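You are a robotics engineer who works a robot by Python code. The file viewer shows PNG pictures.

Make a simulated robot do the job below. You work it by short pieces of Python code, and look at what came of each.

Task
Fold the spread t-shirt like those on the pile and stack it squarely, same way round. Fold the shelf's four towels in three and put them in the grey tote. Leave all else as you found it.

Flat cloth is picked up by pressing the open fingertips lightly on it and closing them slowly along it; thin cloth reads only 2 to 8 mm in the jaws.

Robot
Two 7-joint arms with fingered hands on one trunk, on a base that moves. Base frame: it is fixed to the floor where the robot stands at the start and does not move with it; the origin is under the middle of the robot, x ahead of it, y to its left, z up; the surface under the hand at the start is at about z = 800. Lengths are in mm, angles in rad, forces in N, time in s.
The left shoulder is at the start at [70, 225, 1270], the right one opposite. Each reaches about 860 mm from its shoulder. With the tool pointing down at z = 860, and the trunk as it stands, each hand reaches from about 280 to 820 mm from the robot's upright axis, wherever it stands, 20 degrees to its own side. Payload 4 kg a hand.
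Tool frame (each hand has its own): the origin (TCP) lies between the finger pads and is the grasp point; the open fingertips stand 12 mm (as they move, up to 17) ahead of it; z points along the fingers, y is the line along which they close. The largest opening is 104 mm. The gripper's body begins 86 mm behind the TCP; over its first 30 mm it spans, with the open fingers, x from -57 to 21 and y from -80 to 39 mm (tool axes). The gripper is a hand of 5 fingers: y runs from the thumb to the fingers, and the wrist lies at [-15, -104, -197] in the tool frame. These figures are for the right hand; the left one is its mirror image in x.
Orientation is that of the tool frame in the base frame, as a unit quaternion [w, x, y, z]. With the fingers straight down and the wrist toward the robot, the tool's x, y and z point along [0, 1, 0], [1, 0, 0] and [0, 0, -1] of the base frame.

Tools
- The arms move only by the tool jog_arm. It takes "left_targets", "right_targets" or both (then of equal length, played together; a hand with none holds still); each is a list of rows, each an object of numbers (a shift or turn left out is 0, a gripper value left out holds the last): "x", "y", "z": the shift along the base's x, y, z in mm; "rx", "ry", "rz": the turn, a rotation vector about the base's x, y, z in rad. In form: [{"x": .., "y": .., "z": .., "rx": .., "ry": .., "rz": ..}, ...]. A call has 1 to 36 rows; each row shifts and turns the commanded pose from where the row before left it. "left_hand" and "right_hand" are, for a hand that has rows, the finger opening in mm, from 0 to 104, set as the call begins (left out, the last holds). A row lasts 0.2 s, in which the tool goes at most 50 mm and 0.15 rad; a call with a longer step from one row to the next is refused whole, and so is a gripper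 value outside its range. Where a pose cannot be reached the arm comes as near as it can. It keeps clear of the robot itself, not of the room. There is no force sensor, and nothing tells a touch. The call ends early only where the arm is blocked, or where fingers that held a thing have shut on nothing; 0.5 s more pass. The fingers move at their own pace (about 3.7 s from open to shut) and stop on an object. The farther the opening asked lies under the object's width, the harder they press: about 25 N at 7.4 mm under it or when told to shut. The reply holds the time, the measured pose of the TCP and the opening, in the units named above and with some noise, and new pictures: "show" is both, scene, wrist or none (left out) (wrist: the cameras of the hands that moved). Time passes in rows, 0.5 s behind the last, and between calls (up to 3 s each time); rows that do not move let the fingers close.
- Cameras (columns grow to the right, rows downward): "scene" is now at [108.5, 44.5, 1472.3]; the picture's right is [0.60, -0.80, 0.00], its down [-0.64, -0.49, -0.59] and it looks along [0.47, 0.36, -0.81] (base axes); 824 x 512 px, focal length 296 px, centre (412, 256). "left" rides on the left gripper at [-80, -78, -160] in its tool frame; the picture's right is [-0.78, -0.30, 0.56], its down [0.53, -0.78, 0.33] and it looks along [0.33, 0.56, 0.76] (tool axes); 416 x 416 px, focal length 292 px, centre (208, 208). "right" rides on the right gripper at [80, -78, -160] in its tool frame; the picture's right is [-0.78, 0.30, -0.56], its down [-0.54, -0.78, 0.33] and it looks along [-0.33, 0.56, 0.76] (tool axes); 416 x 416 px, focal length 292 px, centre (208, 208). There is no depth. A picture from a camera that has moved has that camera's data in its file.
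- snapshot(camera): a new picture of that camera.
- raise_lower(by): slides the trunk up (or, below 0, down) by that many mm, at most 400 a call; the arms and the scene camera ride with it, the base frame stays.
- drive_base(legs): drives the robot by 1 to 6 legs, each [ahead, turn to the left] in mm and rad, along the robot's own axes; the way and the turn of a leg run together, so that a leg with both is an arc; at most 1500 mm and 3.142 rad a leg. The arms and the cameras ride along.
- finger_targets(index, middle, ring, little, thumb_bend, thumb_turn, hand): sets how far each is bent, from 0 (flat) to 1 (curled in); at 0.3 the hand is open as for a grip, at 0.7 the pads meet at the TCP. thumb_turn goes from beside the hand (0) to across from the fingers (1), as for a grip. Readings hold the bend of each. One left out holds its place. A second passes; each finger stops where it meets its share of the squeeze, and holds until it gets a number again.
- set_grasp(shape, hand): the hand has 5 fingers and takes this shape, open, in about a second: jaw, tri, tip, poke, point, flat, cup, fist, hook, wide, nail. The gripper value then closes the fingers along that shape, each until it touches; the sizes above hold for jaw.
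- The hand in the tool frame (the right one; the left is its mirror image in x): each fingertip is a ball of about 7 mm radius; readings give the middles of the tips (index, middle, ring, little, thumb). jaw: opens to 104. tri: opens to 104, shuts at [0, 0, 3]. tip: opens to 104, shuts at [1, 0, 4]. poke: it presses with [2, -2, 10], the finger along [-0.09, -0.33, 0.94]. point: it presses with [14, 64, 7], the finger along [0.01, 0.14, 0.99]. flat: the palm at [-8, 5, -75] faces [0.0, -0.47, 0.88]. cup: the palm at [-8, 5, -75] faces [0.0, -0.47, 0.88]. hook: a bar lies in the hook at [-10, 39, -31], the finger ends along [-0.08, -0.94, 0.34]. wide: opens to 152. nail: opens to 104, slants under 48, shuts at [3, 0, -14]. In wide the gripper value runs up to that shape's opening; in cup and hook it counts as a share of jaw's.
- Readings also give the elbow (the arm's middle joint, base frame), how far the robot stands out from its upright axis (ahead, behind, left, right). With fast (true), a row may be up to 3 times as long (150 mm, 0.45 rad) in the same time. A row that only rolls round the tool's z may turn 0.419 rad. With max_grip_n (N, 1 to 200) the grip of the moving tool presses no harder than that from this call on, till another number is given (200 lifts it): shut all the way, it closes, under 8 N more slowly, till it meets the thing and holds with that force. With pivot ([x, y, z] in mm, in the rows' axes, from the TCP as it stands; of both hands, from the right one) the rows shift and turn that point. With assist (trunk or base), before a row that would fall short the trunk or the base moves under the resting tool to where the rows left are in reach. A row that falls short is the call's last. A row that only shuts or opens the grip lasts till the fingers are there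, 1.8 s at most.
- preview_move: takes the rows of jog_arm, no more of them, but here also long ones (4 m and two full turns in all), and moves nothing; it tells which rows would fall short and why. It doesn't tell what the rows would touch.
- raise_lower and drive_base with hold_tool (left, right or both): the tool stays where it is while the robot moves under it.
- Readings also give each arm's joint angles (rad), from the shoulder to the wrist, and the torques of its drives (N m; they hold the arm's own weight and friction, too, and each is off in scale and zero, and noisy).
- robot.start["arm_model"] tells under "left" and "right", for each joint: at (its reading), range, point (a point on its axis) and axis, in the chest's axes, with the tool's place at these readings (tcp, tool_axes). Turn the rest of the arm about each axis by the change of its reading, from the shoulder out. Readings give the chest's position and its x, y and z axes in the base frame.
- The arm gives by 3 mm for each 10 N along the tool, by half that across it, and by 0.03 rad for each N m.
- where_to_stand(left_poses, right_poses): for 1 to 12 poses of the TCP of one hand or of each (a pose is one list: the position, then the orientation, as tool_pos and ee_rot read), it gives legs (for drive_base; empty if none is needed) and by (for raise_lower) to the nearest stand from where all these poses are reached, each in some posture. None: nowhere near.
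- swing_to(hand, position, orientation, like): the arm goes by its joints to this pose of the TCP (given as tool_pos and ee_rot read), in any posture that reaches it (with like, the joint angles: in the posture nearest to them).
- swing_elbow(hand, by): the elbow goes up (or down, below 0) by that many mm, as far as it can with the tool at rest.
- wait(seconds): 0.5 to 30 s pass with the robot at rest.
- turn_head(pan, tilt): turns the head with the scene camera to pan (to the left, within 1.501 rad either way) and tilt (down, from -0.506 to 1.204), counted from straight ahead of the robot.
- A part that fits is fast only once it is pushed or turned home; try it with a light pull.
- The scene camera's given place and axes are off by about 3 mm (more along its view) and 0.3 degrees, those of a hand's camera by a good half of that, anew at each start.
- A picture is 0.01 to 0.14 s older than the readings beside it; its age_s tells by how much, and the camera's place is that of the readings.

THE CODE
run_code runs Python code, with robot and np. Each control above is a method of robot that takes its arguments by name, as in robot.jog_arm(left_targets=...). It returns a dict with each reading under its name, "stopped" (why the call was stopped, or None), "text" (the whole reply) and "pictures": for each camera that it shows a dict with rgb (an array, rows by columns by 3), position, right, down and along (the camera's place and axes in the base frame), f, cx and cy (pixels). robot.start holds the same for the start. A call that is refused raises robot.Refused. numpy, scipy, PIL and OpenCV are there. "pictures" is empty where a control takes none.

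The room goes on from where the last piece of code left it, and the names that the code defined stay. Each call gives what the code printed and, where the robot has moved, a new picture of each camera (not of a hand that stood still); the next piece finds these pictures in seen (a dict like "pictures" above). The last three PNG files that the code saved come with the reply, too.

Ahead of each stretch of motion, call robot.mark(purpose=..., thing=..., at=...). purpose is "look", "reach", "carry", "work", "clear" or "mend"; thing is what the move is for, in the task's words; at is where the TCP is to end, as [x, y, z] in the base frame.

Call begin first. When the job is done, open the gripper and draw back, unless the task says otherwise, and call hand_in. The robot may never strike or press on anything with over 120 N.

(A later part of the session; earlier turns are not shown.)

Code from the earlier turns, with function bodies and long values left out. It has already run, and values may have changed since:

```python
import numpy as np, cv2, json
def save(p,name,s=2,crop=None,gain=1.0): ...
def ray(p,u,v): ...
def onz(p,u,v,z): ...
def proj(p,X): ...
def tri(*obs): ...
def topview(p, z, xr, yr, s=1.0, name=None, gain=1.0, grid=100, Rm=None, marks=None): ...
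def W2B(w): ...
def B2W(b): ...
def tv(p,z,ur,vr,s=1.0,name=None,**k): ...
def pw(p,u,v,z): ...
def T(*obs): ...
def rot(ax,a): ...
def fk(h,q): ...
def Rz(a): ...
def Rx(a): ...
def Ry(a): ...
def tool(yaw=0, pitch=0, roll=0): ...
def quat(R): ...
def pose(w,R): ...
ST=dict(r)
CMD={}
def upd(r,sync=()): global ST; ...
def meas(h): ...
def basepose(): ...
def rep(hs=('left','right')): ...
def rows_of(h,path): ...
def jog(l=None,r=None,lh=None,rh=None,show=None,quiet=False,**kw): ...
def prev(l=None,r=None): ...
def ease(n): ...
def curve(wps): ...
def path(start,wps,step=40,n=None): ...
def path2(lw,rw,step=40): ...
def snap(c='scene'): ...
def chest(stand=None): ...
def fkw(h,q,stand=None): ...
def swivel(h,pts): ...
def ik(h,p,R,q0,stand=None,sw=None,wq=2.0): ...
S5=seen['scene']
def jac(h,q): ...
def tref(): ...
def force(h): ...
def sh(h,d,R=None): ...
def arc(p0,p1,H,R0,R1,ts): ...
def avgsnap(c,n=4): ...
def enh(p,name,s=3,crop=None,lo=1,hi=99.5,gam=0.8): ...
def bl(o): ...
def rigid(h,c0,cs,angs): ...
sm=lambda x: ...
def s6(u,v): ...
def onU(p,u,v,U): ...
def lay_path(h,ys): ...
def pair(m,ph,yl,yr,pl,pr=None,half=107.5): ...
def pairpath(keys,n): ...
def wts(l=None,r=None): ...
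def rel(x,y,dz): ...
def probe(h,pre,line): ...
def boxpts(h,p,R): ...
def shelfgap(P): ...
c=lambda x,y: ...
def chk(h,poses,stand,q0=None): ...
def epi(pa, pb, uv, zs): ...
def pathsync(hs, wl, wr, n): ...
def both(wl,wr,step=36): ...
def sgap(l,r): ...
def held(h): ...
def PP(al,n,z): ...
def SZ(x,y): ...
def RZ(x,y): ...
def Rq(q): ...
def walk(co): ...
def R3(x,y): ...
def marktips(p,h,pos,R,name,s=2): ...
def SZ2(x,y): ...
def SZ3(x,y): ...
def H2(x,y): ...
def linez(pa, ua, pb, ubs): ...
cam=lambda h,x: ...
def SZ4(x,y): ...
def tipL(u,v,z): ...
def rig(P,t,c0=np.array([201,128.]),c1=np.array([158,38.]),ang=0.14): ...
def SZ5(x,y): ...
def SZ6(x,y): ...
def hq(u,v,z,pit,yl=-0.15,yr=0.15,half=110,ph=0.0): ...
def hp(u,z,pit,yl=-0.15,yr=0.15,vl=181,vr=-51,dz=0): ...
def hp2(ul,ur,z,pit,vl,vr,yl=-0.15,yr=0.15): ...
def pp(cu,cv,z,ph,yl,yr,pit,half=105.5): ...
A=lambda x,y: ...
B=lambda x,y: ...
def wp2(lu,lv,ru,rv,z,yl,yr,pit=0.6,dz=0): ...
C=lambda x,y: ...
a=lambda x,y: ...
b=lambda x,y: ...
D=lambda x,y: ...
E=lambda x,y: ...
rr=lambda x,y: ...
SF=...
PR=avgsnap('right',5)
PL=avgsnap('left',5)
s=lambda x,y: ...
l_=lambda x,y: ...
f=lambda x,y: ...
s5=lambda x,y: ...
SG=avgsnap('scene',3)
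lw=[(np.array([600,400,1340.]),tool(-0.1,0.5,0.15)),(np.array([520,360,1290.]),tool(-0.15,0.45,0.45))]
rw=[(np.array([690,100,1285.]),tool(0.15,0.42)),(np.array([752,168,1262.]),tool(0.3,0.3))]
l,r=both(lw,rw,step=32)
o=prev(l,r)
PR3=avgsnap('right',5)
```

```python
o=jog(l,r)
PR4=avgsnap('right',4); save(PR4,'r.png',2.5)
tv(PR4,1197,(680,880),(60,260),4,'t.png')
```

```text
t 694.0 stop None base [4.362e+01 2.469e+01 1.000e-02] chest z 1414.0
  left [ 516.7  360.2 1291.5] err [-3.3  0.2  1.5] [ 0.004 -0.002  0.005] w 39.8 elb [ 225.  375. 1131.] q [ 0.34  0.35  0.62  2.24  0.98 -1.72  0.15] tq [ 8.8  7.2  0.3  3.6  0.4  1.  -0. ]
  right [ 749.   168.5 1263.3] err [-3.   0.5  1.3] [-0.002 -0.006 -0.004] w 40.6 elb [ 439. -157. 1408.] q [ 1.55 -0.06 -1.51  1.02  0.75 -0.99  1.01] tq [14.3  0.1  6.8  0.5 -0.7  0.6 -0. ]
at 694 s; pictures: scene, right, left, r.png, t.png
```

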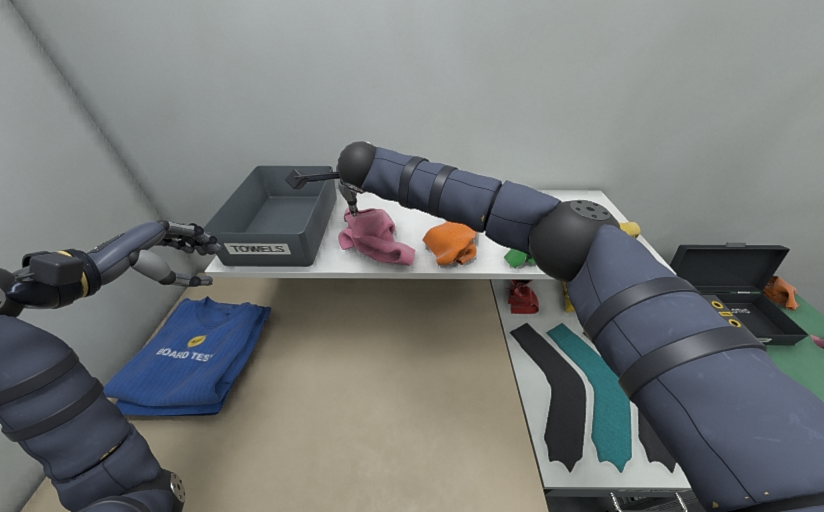

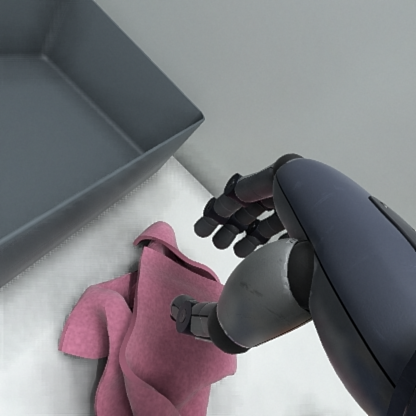

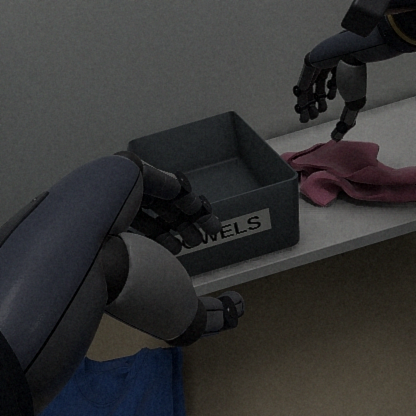

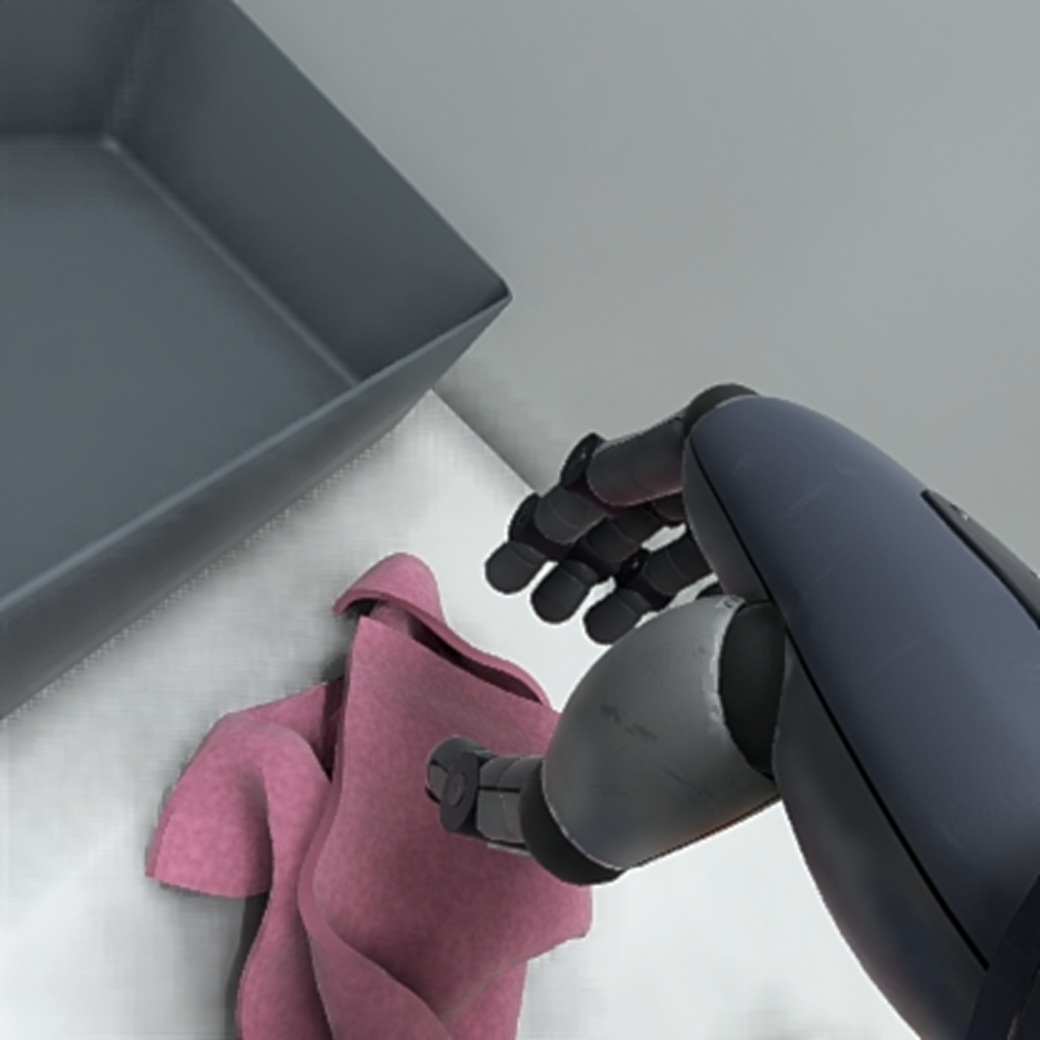

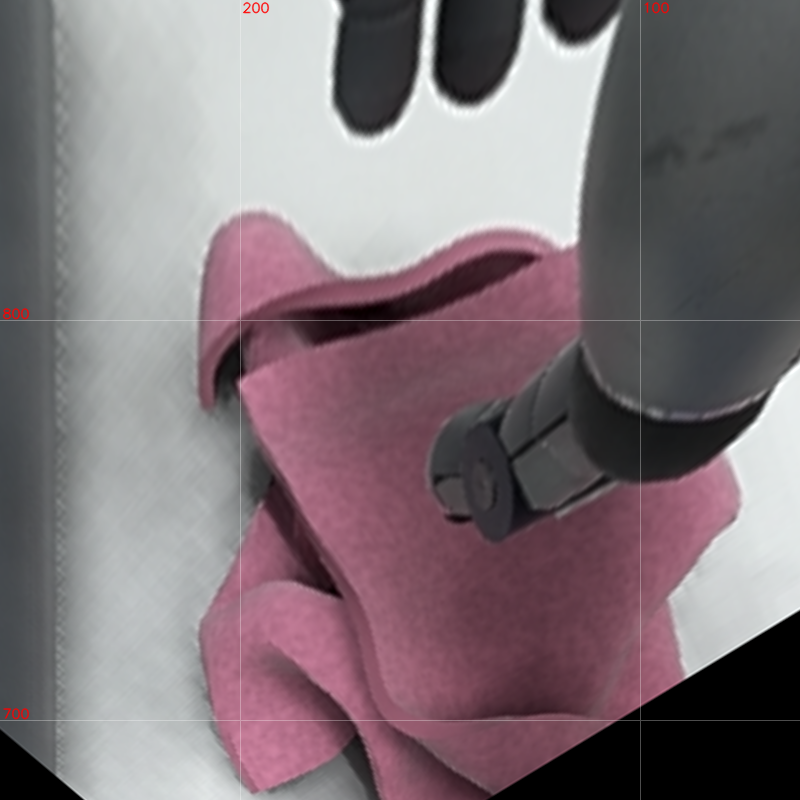

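```python
for h in ('left','right'): CMD[h]=meas(h)
PL4=avgsnap('left',10); enh(PL4,'l.png',8,(270,120,390,220),gam=0.8)
save(PR4,'r.png',7,(50,210,190,370))
```

```text
at 694 s; pictures: l.png, r.png
```

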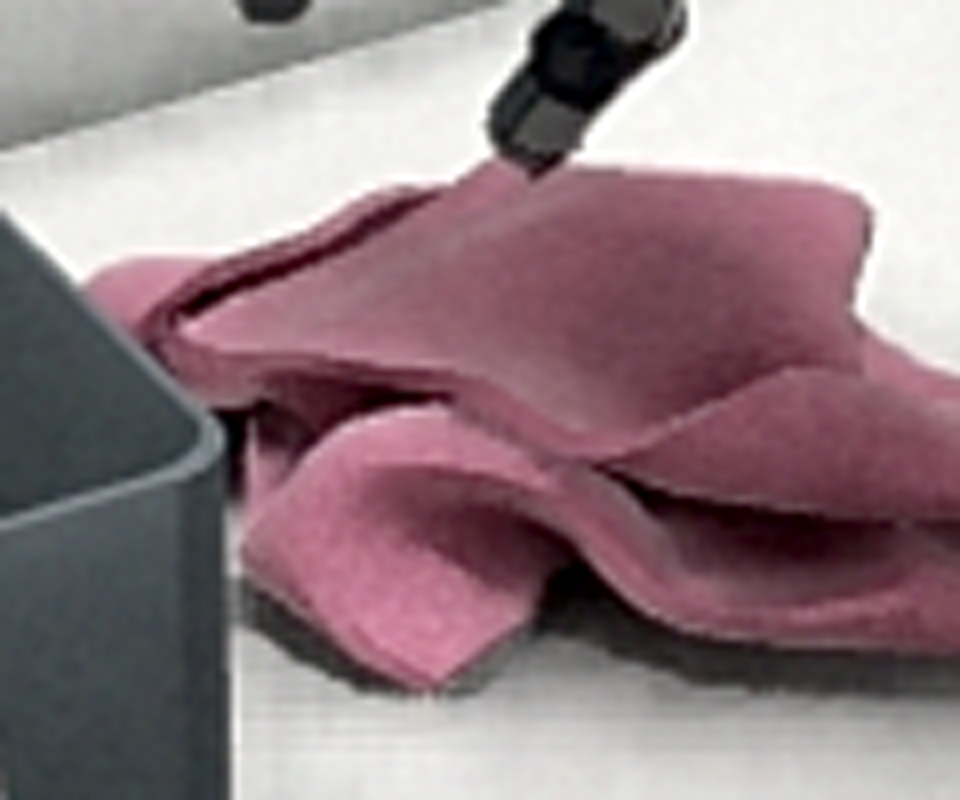

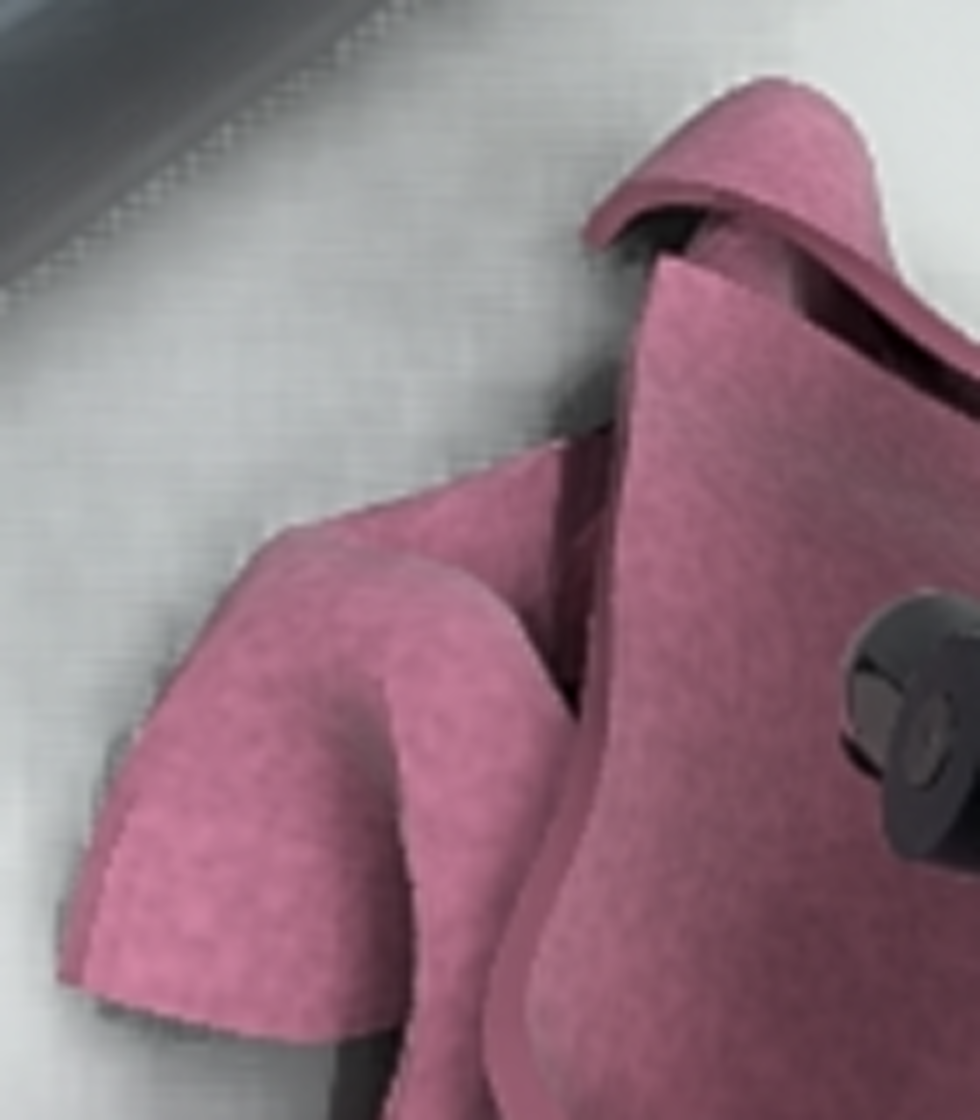

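```python
r=lambda x,y:(PR4,50+x/7,210+y/7); l_=lambda x,y:(PL4,270+x/8,120+y/8)
print('A',T(r(660,255),l_(180,328)))
poly=[l_(*q)[1:] for q in [(180,328),(230,350),(320,355),(400,367),(470,375),(520,410),(590,440)]]
for q in [(640,350),(625,480),(615,600),(605,750)]: print(q,linez(PR4,r(*q)[1:],PL4,poly))
print('B',T(r(80,988),l_(440,680)),'shell L',T(r(280,533),l_(245,545)),'low edge',T(r(560,442),l_(250,415)))
print('shell top',T(r(520,620),l_(400,408)))
poly=[l_(*q)[1:] for q in [(180,328),(260,285),(340,245),(420,205)]]
for q in [(740,285),(810,320),(900,375)]: print(q,linez(PR4,r(*q)[1:],PL4,poly))
poly=[l_(*q)[1:] for q in [(135,335),(170,295),(230,258),(320,222),(400,188)]]
for q in [(700,180),(800,222),(900,290)]: print('rear',q,linez(PR4,r(*q)[1:],PL4,poly))
```

```text
A (array([ 780.4,  201.3, 1201.7]), [0.2, 0.2])
(640, 350) (array([1020.,  172.,  900.]), np.float64(61.2))
(625, 480) (array([982., 151., 900.]), np.float64(63.2))
(615, 600) (array([951., 132., 900.]), np.float64(66.9))
(605, 750) (array([916., 110., 900.]), np.float64(68.0))
B (array([ 693.7,  193.2, 1167.2]), [0.2, 0.2]) shell L (array([ 734.9,  210.1, 1178.6]), [0.0, 0.0]) low edge (array([ 761.4,  195.3, 1188.7]), [1.2, 1.2])
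shell top (array([ 728.8,  184.7, 1203.2]), [2.5, 2.5])
(740, 285) (array([1067.,  161.,  900.]), np.float64(53.3))
(810, 320) (array([1076.,  136.,  900.]), np.float64(47.4))
(900, 375) (array([1086.,  101.,  900.]), np.float64(41.0))
rear (700, 180) (array([1088.,  194.,  900.]), np.float64(54.8))
rear (800, 222) (array([1106.,  160.,  900.]), np.float64(45.5))
rear (900, 290) (array([1115.,  118.,  900.]), np.float64(37.3))
at 694 s; pictures: none, as the robot has not moved
```

```python
def wray(p,u,v):
    d=np.array(p['along'])+np.array(p['right'])*(u-p['cx'])/p['f']+np.array(p['down'])*(v-p['cy'])/p['f']
    o_=B2W(p['position']); return o_,(B2W(np.array(p['position'])+d)-o_)/np.linalg.norm(d)
def RL(a,poly,t0=60,t1=1100):
    # a=(pic,u,v); poly=list of (pic,u,v) of one other picture
    o_,d=wray(*a); pb=poly[0][0]; Q=np.array([q[1:] for q in poly],float); best=None
    for t in np.arange(t0,t1,0.5):
        X=o_+d*t; Xb=W2B(X)
        if (Xb-np.array(pb['position']))@np.array(pb['along'])<20: continue
        q=np.array(proj(pb,Xb)); a0=Q[:-1];e=Q[1:]-a0
        s_=np.clip(((q-a0)*e).sum(1)/(e*e).sum(1),0,1); dd=np.linalg.norm(a0+s_[:,None]*e-q,axis=1).min()
        if best is None or dd<best[0]: best=(dd,X)
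    return best[1].round(),round(float(best[0]),1)
poly=[l_(*q) for q in [(180,328),(230,350),(320,355),(400,367),(470,375),(520,410),(590,440)]]
for q in [(640,350),(625,480),(615,600),(605,750)]: print(q,RL(r(*q),poly))
poly=[l_(*q) for q in [(180,328),(260,285),(340,245),(420,205)]]
for q in [(740,285),(810,320),(900,375)]: print(q,RL(r(*q),poly))
poly=[l_(*q) for q in [(135,335),(170,295),(230,258),(320,222),(400,188)]]
for q in [(700,180),(800,222),(900,290)]: print('rear',q,RL(r(*q),poly))
```

```text
(640, 350) (array([ 769.,  195., 1200.]), 0.0)
(625, 480) (array([ 751.,  187., 1205.]), 0.0)
(615, 600) (array([ 738.,  180., 1206.]), 0.0)
(605, 750) (array([ 723.,  173., 1208.]), 0.1)
(740, 285) (array([ 787.,  191., 1200.]), 0.0)
(810, 320) (array([ 791.,  181., 1200.]), 0.0)
(900, 375) (array([ 794.,  168., 1201.]), 0.0)
rear (700, 180) (array([ 804.,  203., 1192.]), 0.8)
rear (800, 222) (array([ 804.,  190., 1198.]), 0.0)
rear (900, 290) (array([ 804.,  175., 1202.]), 0.0)
at 694 s; pictures: none, as the robot has not moved
```

```python
from scipy.ndimage import map_coordinates, gaussian_filter
def edgefit(p,a,b,w=4,n=15):
    g=gaussian_filter(p['rgb'].astype(float).mean(2),0.6); a=np.array(a,float);b=np.array(b,float);d=(b-a)/np.linalg.norm(b-a);nn=np.array([-d[1],d[0]]);out=[]
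    for t in np.linspace(0,1,n):
        c=a+t*(b-a); s_=np.arange(-w,w+.01,0.1); v=map_coordinates(g,[c[1]+s_*nn[1]-0.5,c[0]+s_*nn[0]-0.5],order=1); k=np.argmax(np.abs(gaussian_filter(np.gradient(v),4))); out.append(c+s_[k]*nn)
    return np.array(out)
E={'PR':edgefit(PR,(5,175),(115,232)),'SG':edgefit(SG,(215,273),(330,273),2.5),'SF':edgefit(SF,(240,234),(330,234),2.5),'PR3':edgefit(PR3,(3,308),(110,345)),'PL4':edgefit(PL4,(230,287),(400,231),5),'PL':edgefit(PL,(262,341),(410,278))}
for z in (1145,1150,1155,1160):
    print(z,{k:round(float(np.median([pw(globals()[k],*q,z)[0] for q in v])),1) for k,v in E.items()})
```

```text
1145 {'PR': 642.5, 'SG': 638.2, 'SF': 640.2, 'PR3': 633.7, 'PL4': 621.6, 'PL': 635.4}
1150 {'PR': 636.0, 'SG': 633.4, 'SF': 634.0, 'PR3': 630.3, 'PL4': 617.1, 'PL': 631.3}
1155 {'PR': 629.5, 'SG': 628.7, 'SF': 627.8, 'PR3': 626.9, 'PL4': 612.7, 'PL': 627.1}
1160 {'PR': 623.0, 'SG': 624.0, 'SF': 621.6, 'PR3': 623.5, 'PL4': 608.3, 'PL': 622.9}
at 694 s; pictures: none, as the robot has not moved
```

```python
def shelfgap(P):
    d=np.stack([np.maximum(622-P[:,0],0),np.maximum(P[:,1]-490,0),np.maximum(np.maximum(1133-P[:,2],P[:,2]-1160),0)],1)
    return np.linalg.norm(d,axis=1).min()
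R=tool(0.0,0.2)
r=path('right',[(np.array([762,175,1222.]),R),(np.array([763,176,1190.]),R)],step=18)
o=prev(None,r); assert 'every row' in o['text']
o=jog(r=r,rh=33,quiet=True)
Pa=avgsnap('right',2); save(Pa,'a.png',2.5)
o=jog(r=[CMD['right']]*2,rh=0)
print(np.round(ST['right_fingertips']),held('right'))
Pb=avgsnap('right',2); save(Pb,'r.png',2.5)
PL5=avgsnap('left',6); enh(PL5,'l.png',8,(270,120,390,220),gam=0.8)
```

```text
every row is in reach
right fingertips at the last pose, as now bent (base frame): [[658.0, 474.0, 1191.0], [664.0, 459.0, 1191.0], [671.0, 444.0, 1195.0], [676.0, 430.0, 1208.0], [610.0, 448.0, 1182.0]]
t 698.5 stop None base [4.362e+01 2.469e+01 1.000e-02] chest z 1414.0
  right [ 763.   176.1 1191.8] err [-0.   0.1  1.8] [0.004 0.001 0.005] w 0.0 elb [ 415.  -72. 1380.] q [ 1.46 -0.33 -1.52  0.56  0.7  -1.05  1.12] tq [12.4 -0.5  3.2  0.4 -0.3 -0.  -0.1]
[[  5.   6.   5.]
 [-12.  10.   4.]
 [-28.   4.   2.]
 [-42.   2. -12.]
 [  0. -12.   2.]] True
at 699 s; pictures: scene, right, a.png, r.png, l.png
```

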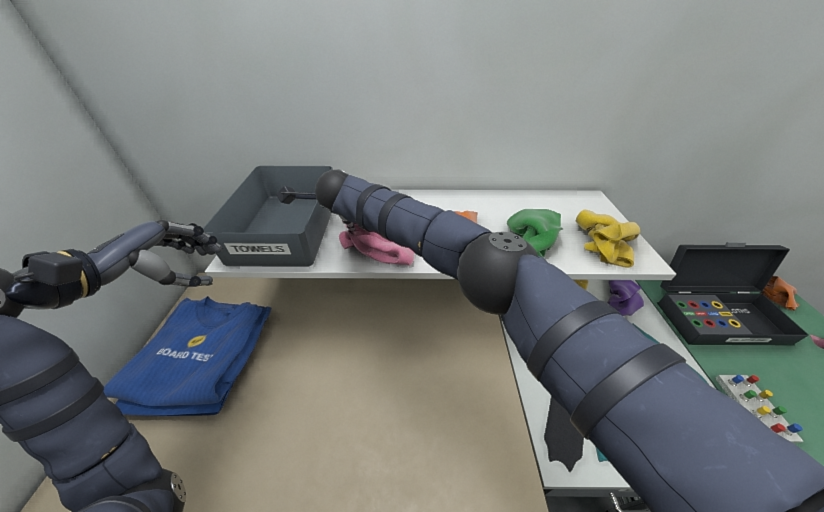

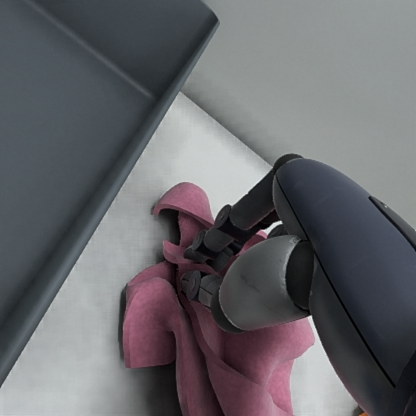

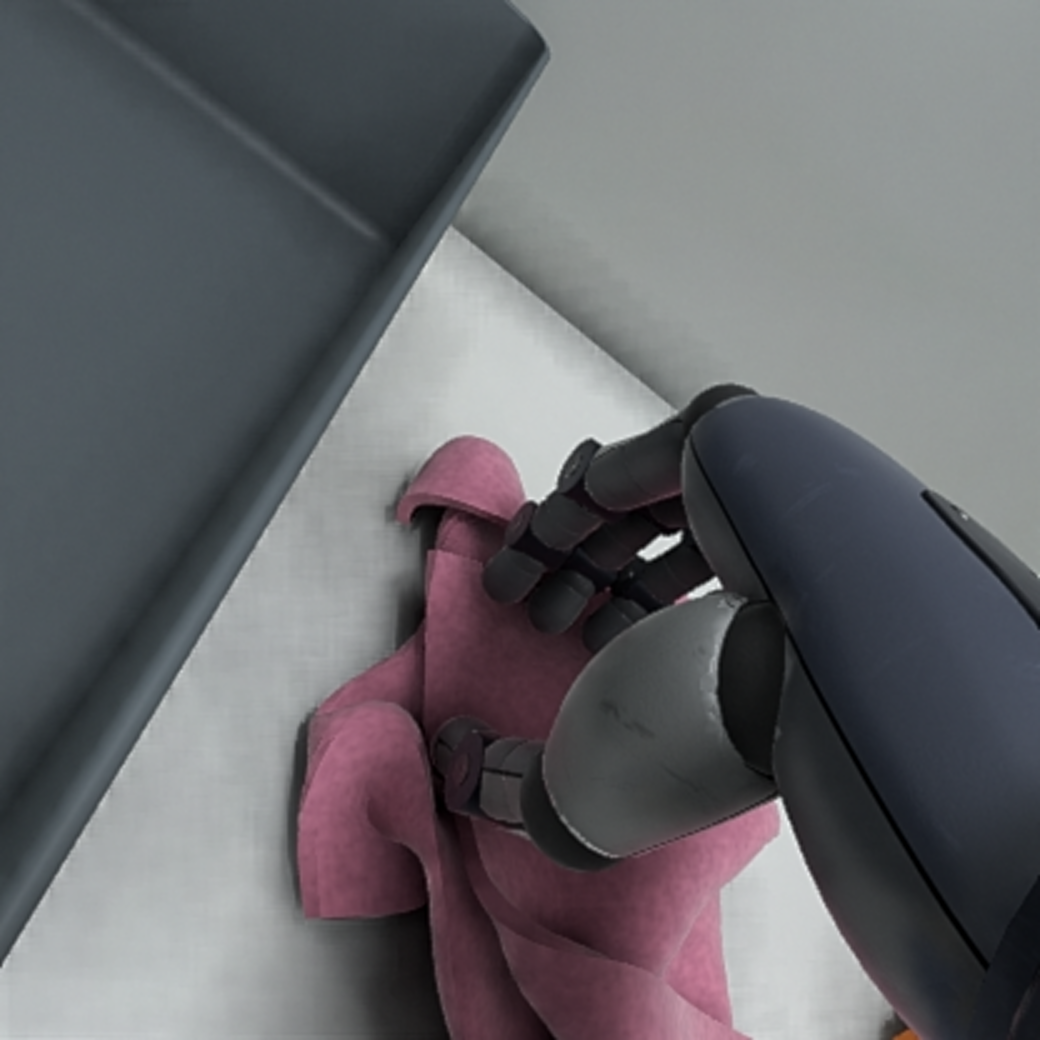

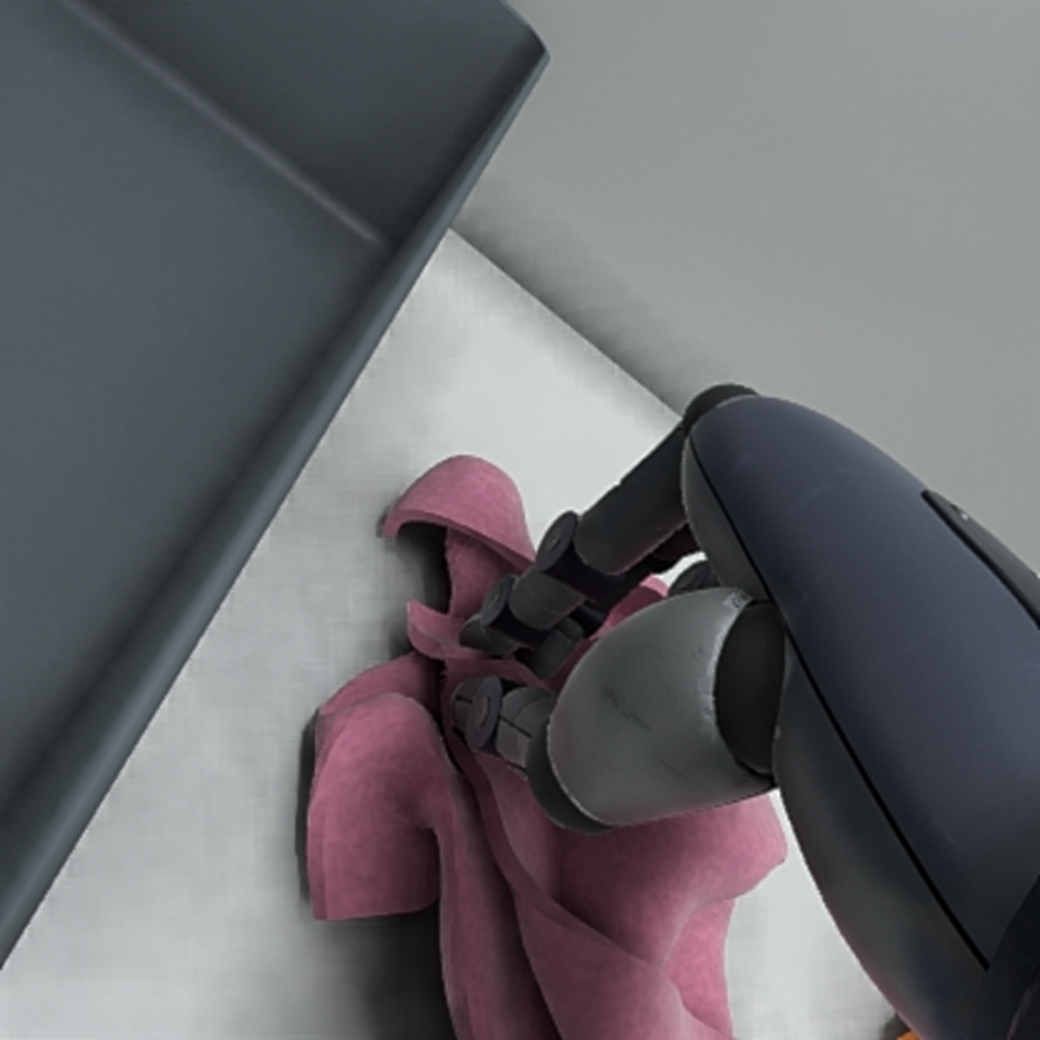

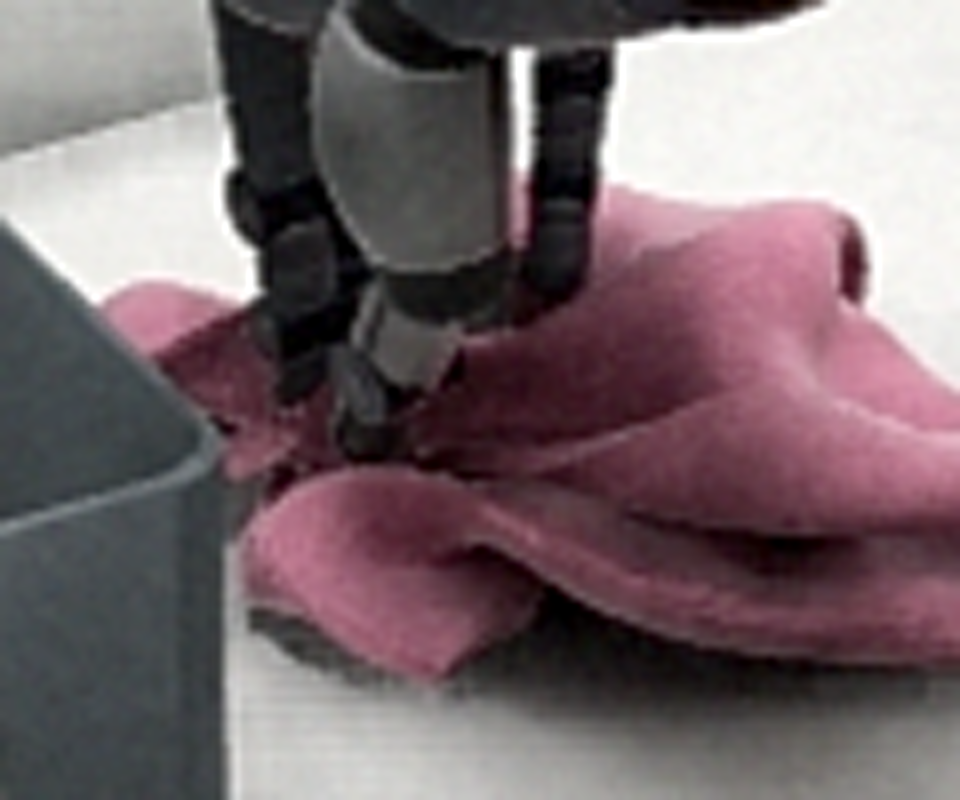

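```python
robot.mark(purpose='carry',thing='pink towel to the table',at=list(W2B([500,40,1350])))
r=path('right',[(np.array([758,170,1240.]),tool(0.03,0.22)),(np.array([725,135,1320.]),tool(0.1,0.32)),(np.array([665,70,1390.]),tool(0.2,0.42))],step=28)
o=prev(None,r); assert 'every row' in o['text']
o=jog(r=r); print(np.round(ST['right_fingertips'])[[0,1,4]],held('right'))
Pb=avgsnap('right',2); save(Pb,'r.png',2)
PL5=avgsnap('left',3); enh(PL5,'l.png',2,gam=0.8)
```

```text
every row is in reach
right fingertips at the last pose, as now bent (base frame): [[588.0, 330.0, 1387.0], [602.0, 319.0, 1389.0], [605.0, 301.0, 1389.0], [607.0, 286.0, 1402.0], [578.0, 317.0, 1382.0]]
t 701.3 stop None base [4.362e+01 2.469e+01 1.000e-02] chest z 1416.9
  right [ 665.6   69.2 1389.7] err [ 0.6 -0.8 -0.3] [0.005 0.006 0.006] w 0.0 elb [ 429. -278. 1465.] q [ 1.71  0.31 -1.4   1.69  0.74 -1.35  1.22] tq [12.8  0.5  8.2 -0.2 -0.7  0.5 -0.1]
[[  6.   4.   5.]
 [-11.   8.   4.]
 [  0. -11.   3.]] True
at 703 s; pictures: scene, right, r.png, l.png
```

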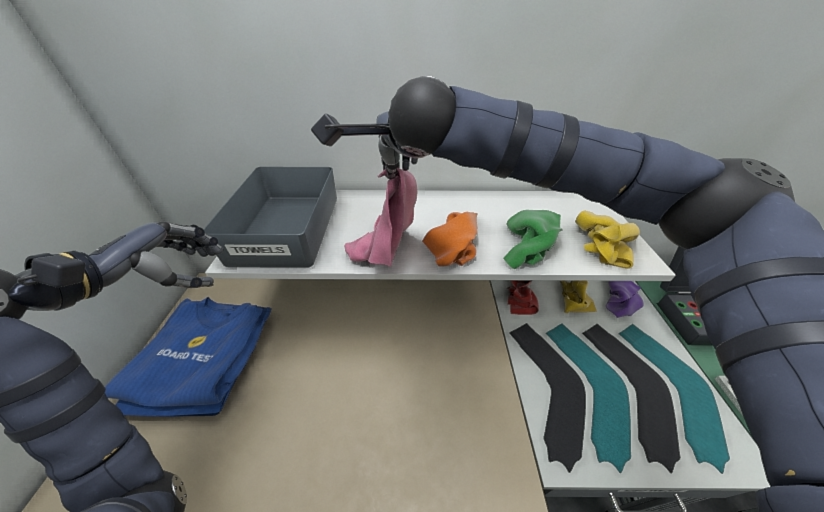

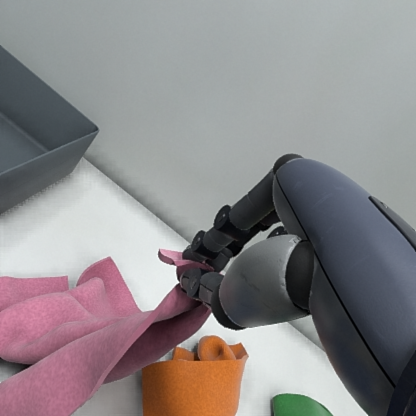

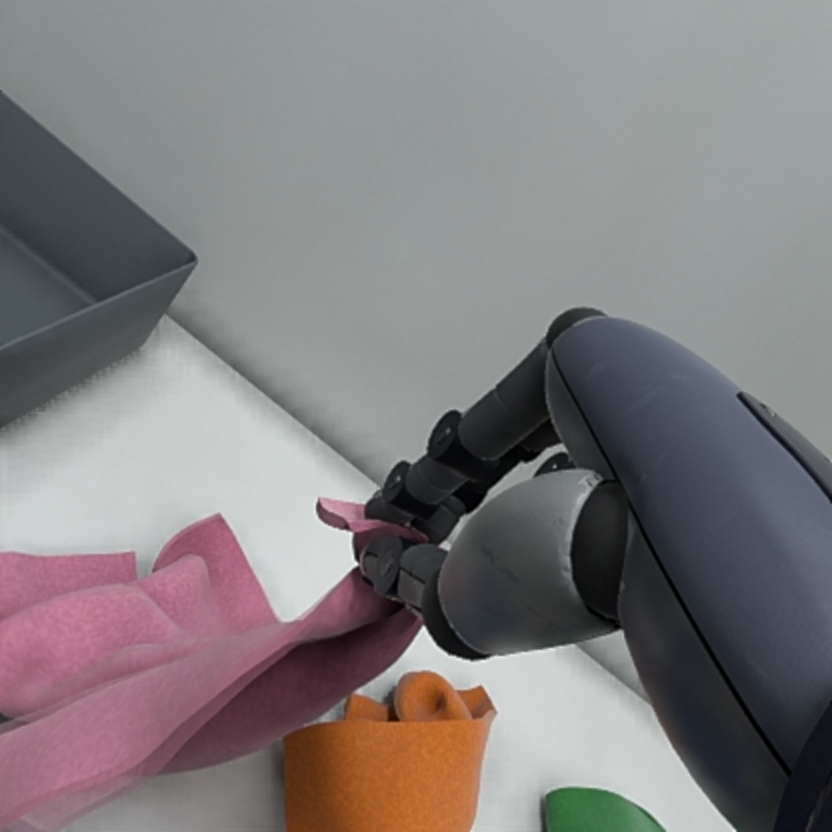

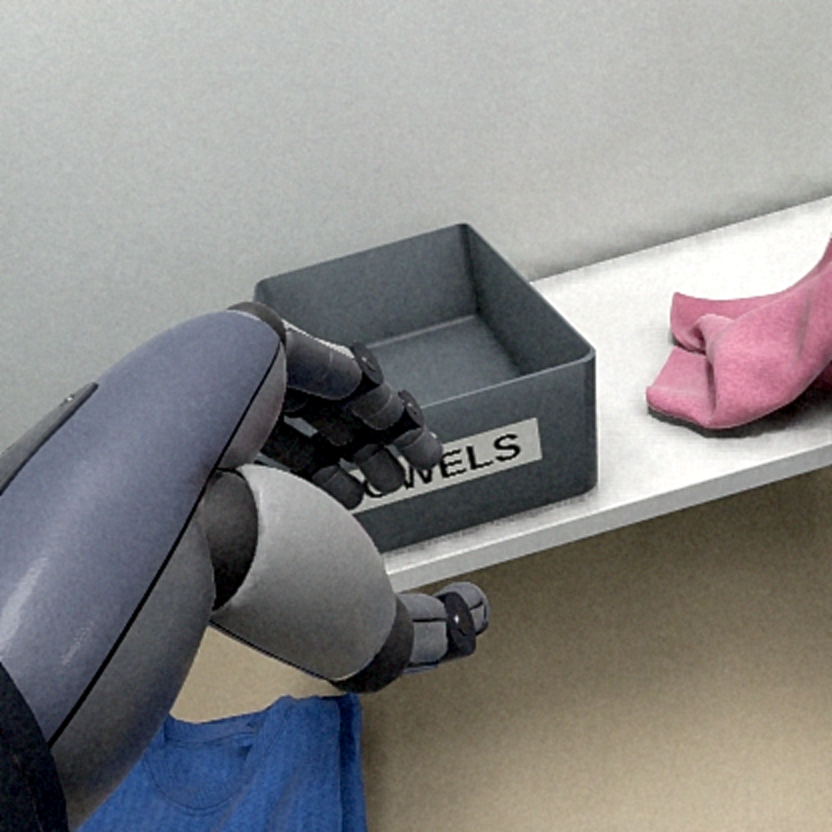

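```python
o=robot.drive_base(legs=[[-170,0]]); upd(o,('left','right')); rep(); print(held('right'))
SH=avgsnap('scene',2)
o=robot.wait(seconds=1.0); upd(o,('left','right'))
SH=avgsnap('scene',3); save(SH,'s.png',4,(310,120,500,380))
PL5=avgsnap('left',3); enh(PL5,'l.png',2,gam=0.8)
Pb=avgsnap('right',2); save(Pb,'r.png',2)
```

```text
t 706.5 stop None base [-1.3231e+02  2.4420e+01  1.0000e-02] chest z 1416.9
  left [ 346.9  360.3 1290.1] err [0. 0. 0.] [0. 0. 0.] w 39.8 elb [  50.  372. 1132.] q [ 0.33  0.34  0.62  2.23  0.99 -1.71  0.14] tq [ 8.7  7.1  0.6  3.9  0.5  1.  -0. ]
  right [ 496.5   70.2 1387.7] err [0. 0. 0.] [0. 0. 0.] w 0.0 elb [ 258. -278. 1465.] q [ 1.71  0.31 -1.4   1.68  0.75 -1.35  1.22] tq [13.2 -0.1  8.3 -0.3 -0.8  0.6 -0.1]
True
at 711 s; pictures: scene, right, left, s.png, l.png, r.png
```

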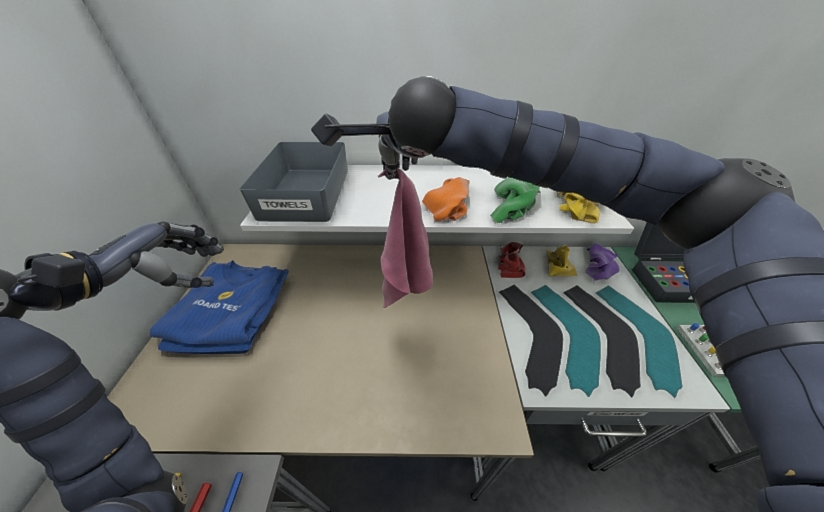

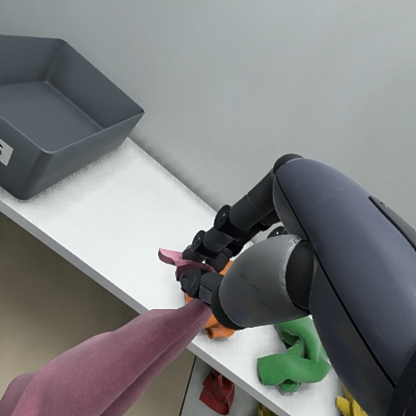

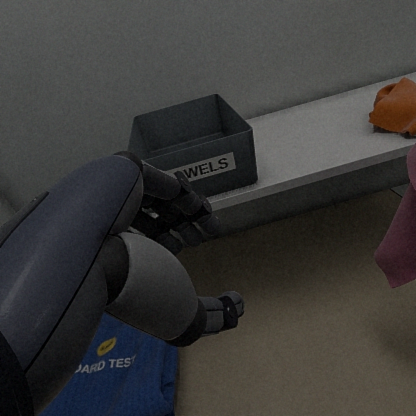

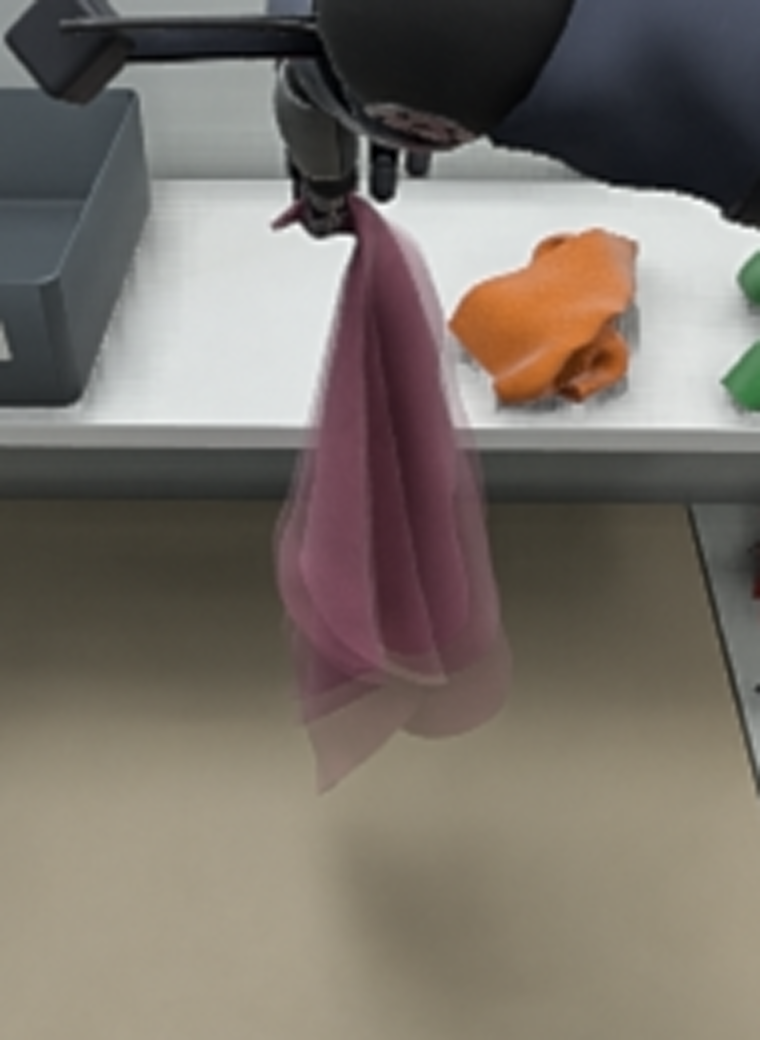

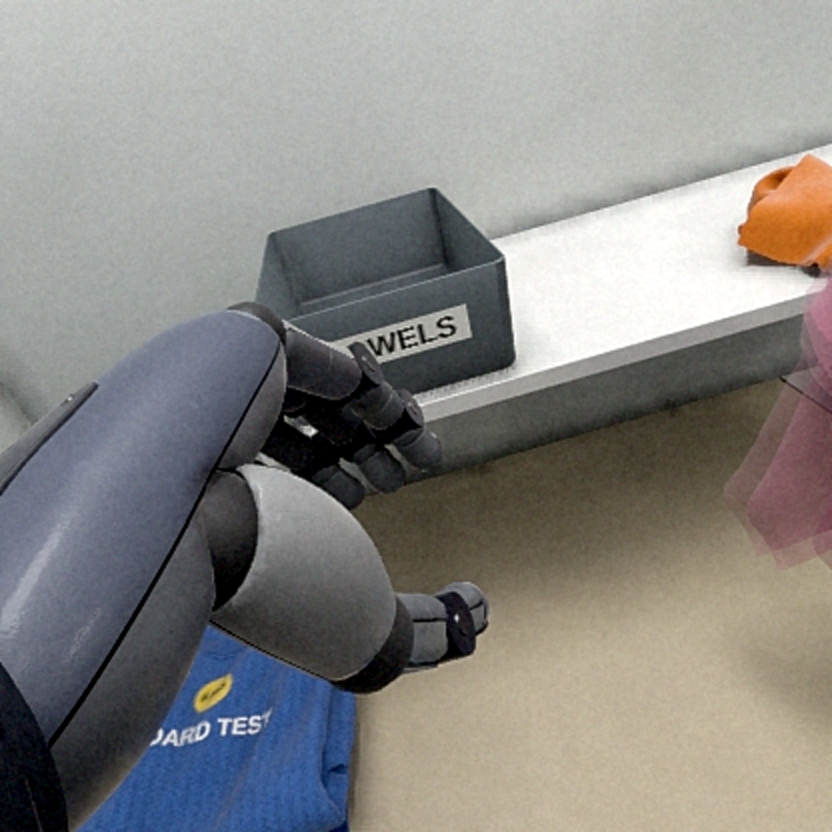

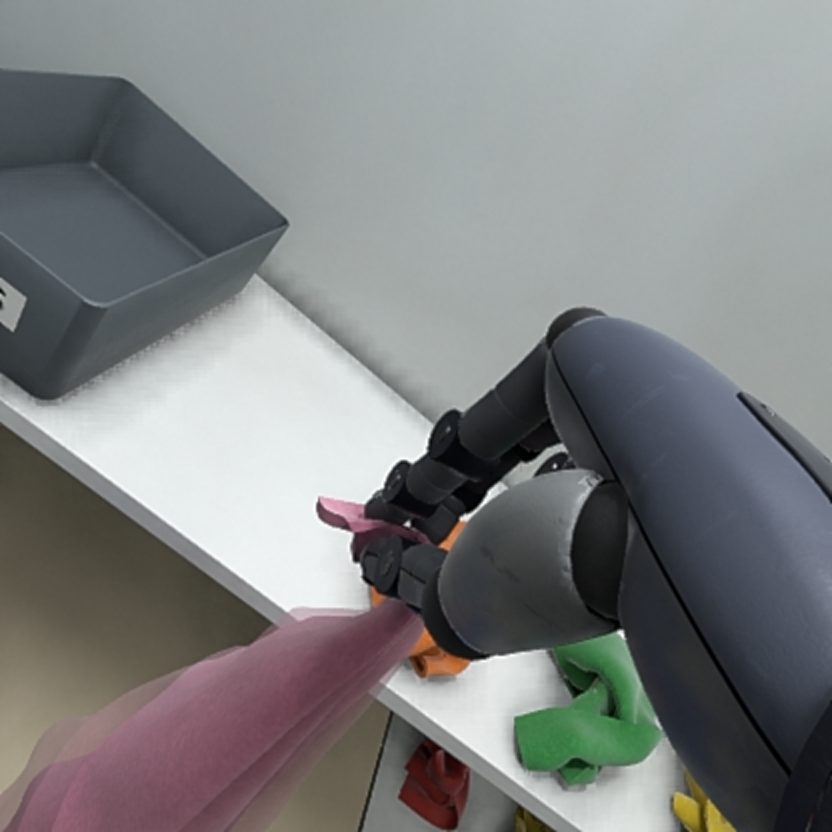

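```python
o=robot.raise_lower(by=-190); upd(o,('left','right')); rep()
o=robot.wait(seconds=1.0); upd(o,('left','right'))
SH=snap('scene'); save(SH,'s.png',4,(310,120,500,380))
PL5=snap('left'); enh(PL5,'l.png',2,gam=0.8)
print(onU(SH,385,307,490))
```

```text
t 717.0 stop None base [-1.3253e+02  2.4400e+01  1.0000e-02] chest z 1227.1
  left [ 342.7  360.7 1102.3] err [0. 0. 0.] [0. 0. 0.] w 39.8 elb [ 50. 373. 942.] q [ 0.33  0.34  0.63  2.23  0.99 -1.71  0.14] tq [ 7.8  6.   0.8  3.4  0.4  1.1 -0.1]
  right [ 492.5   70.2 1200. ] err [0. 0. 0.] [0. 0. 0.] w 0.0 elb [ 258. -278. 1275.] q [ 1.71  0.31 -1.4   1.68  0.74 -1.35  1.22] tq [12.6  0.3  8.2 -0.2 -0.8  0.6 -0.1]
[490.  102.1 801.1]
at 719 s; pictures: scene, right, left, s.png, l.png
```

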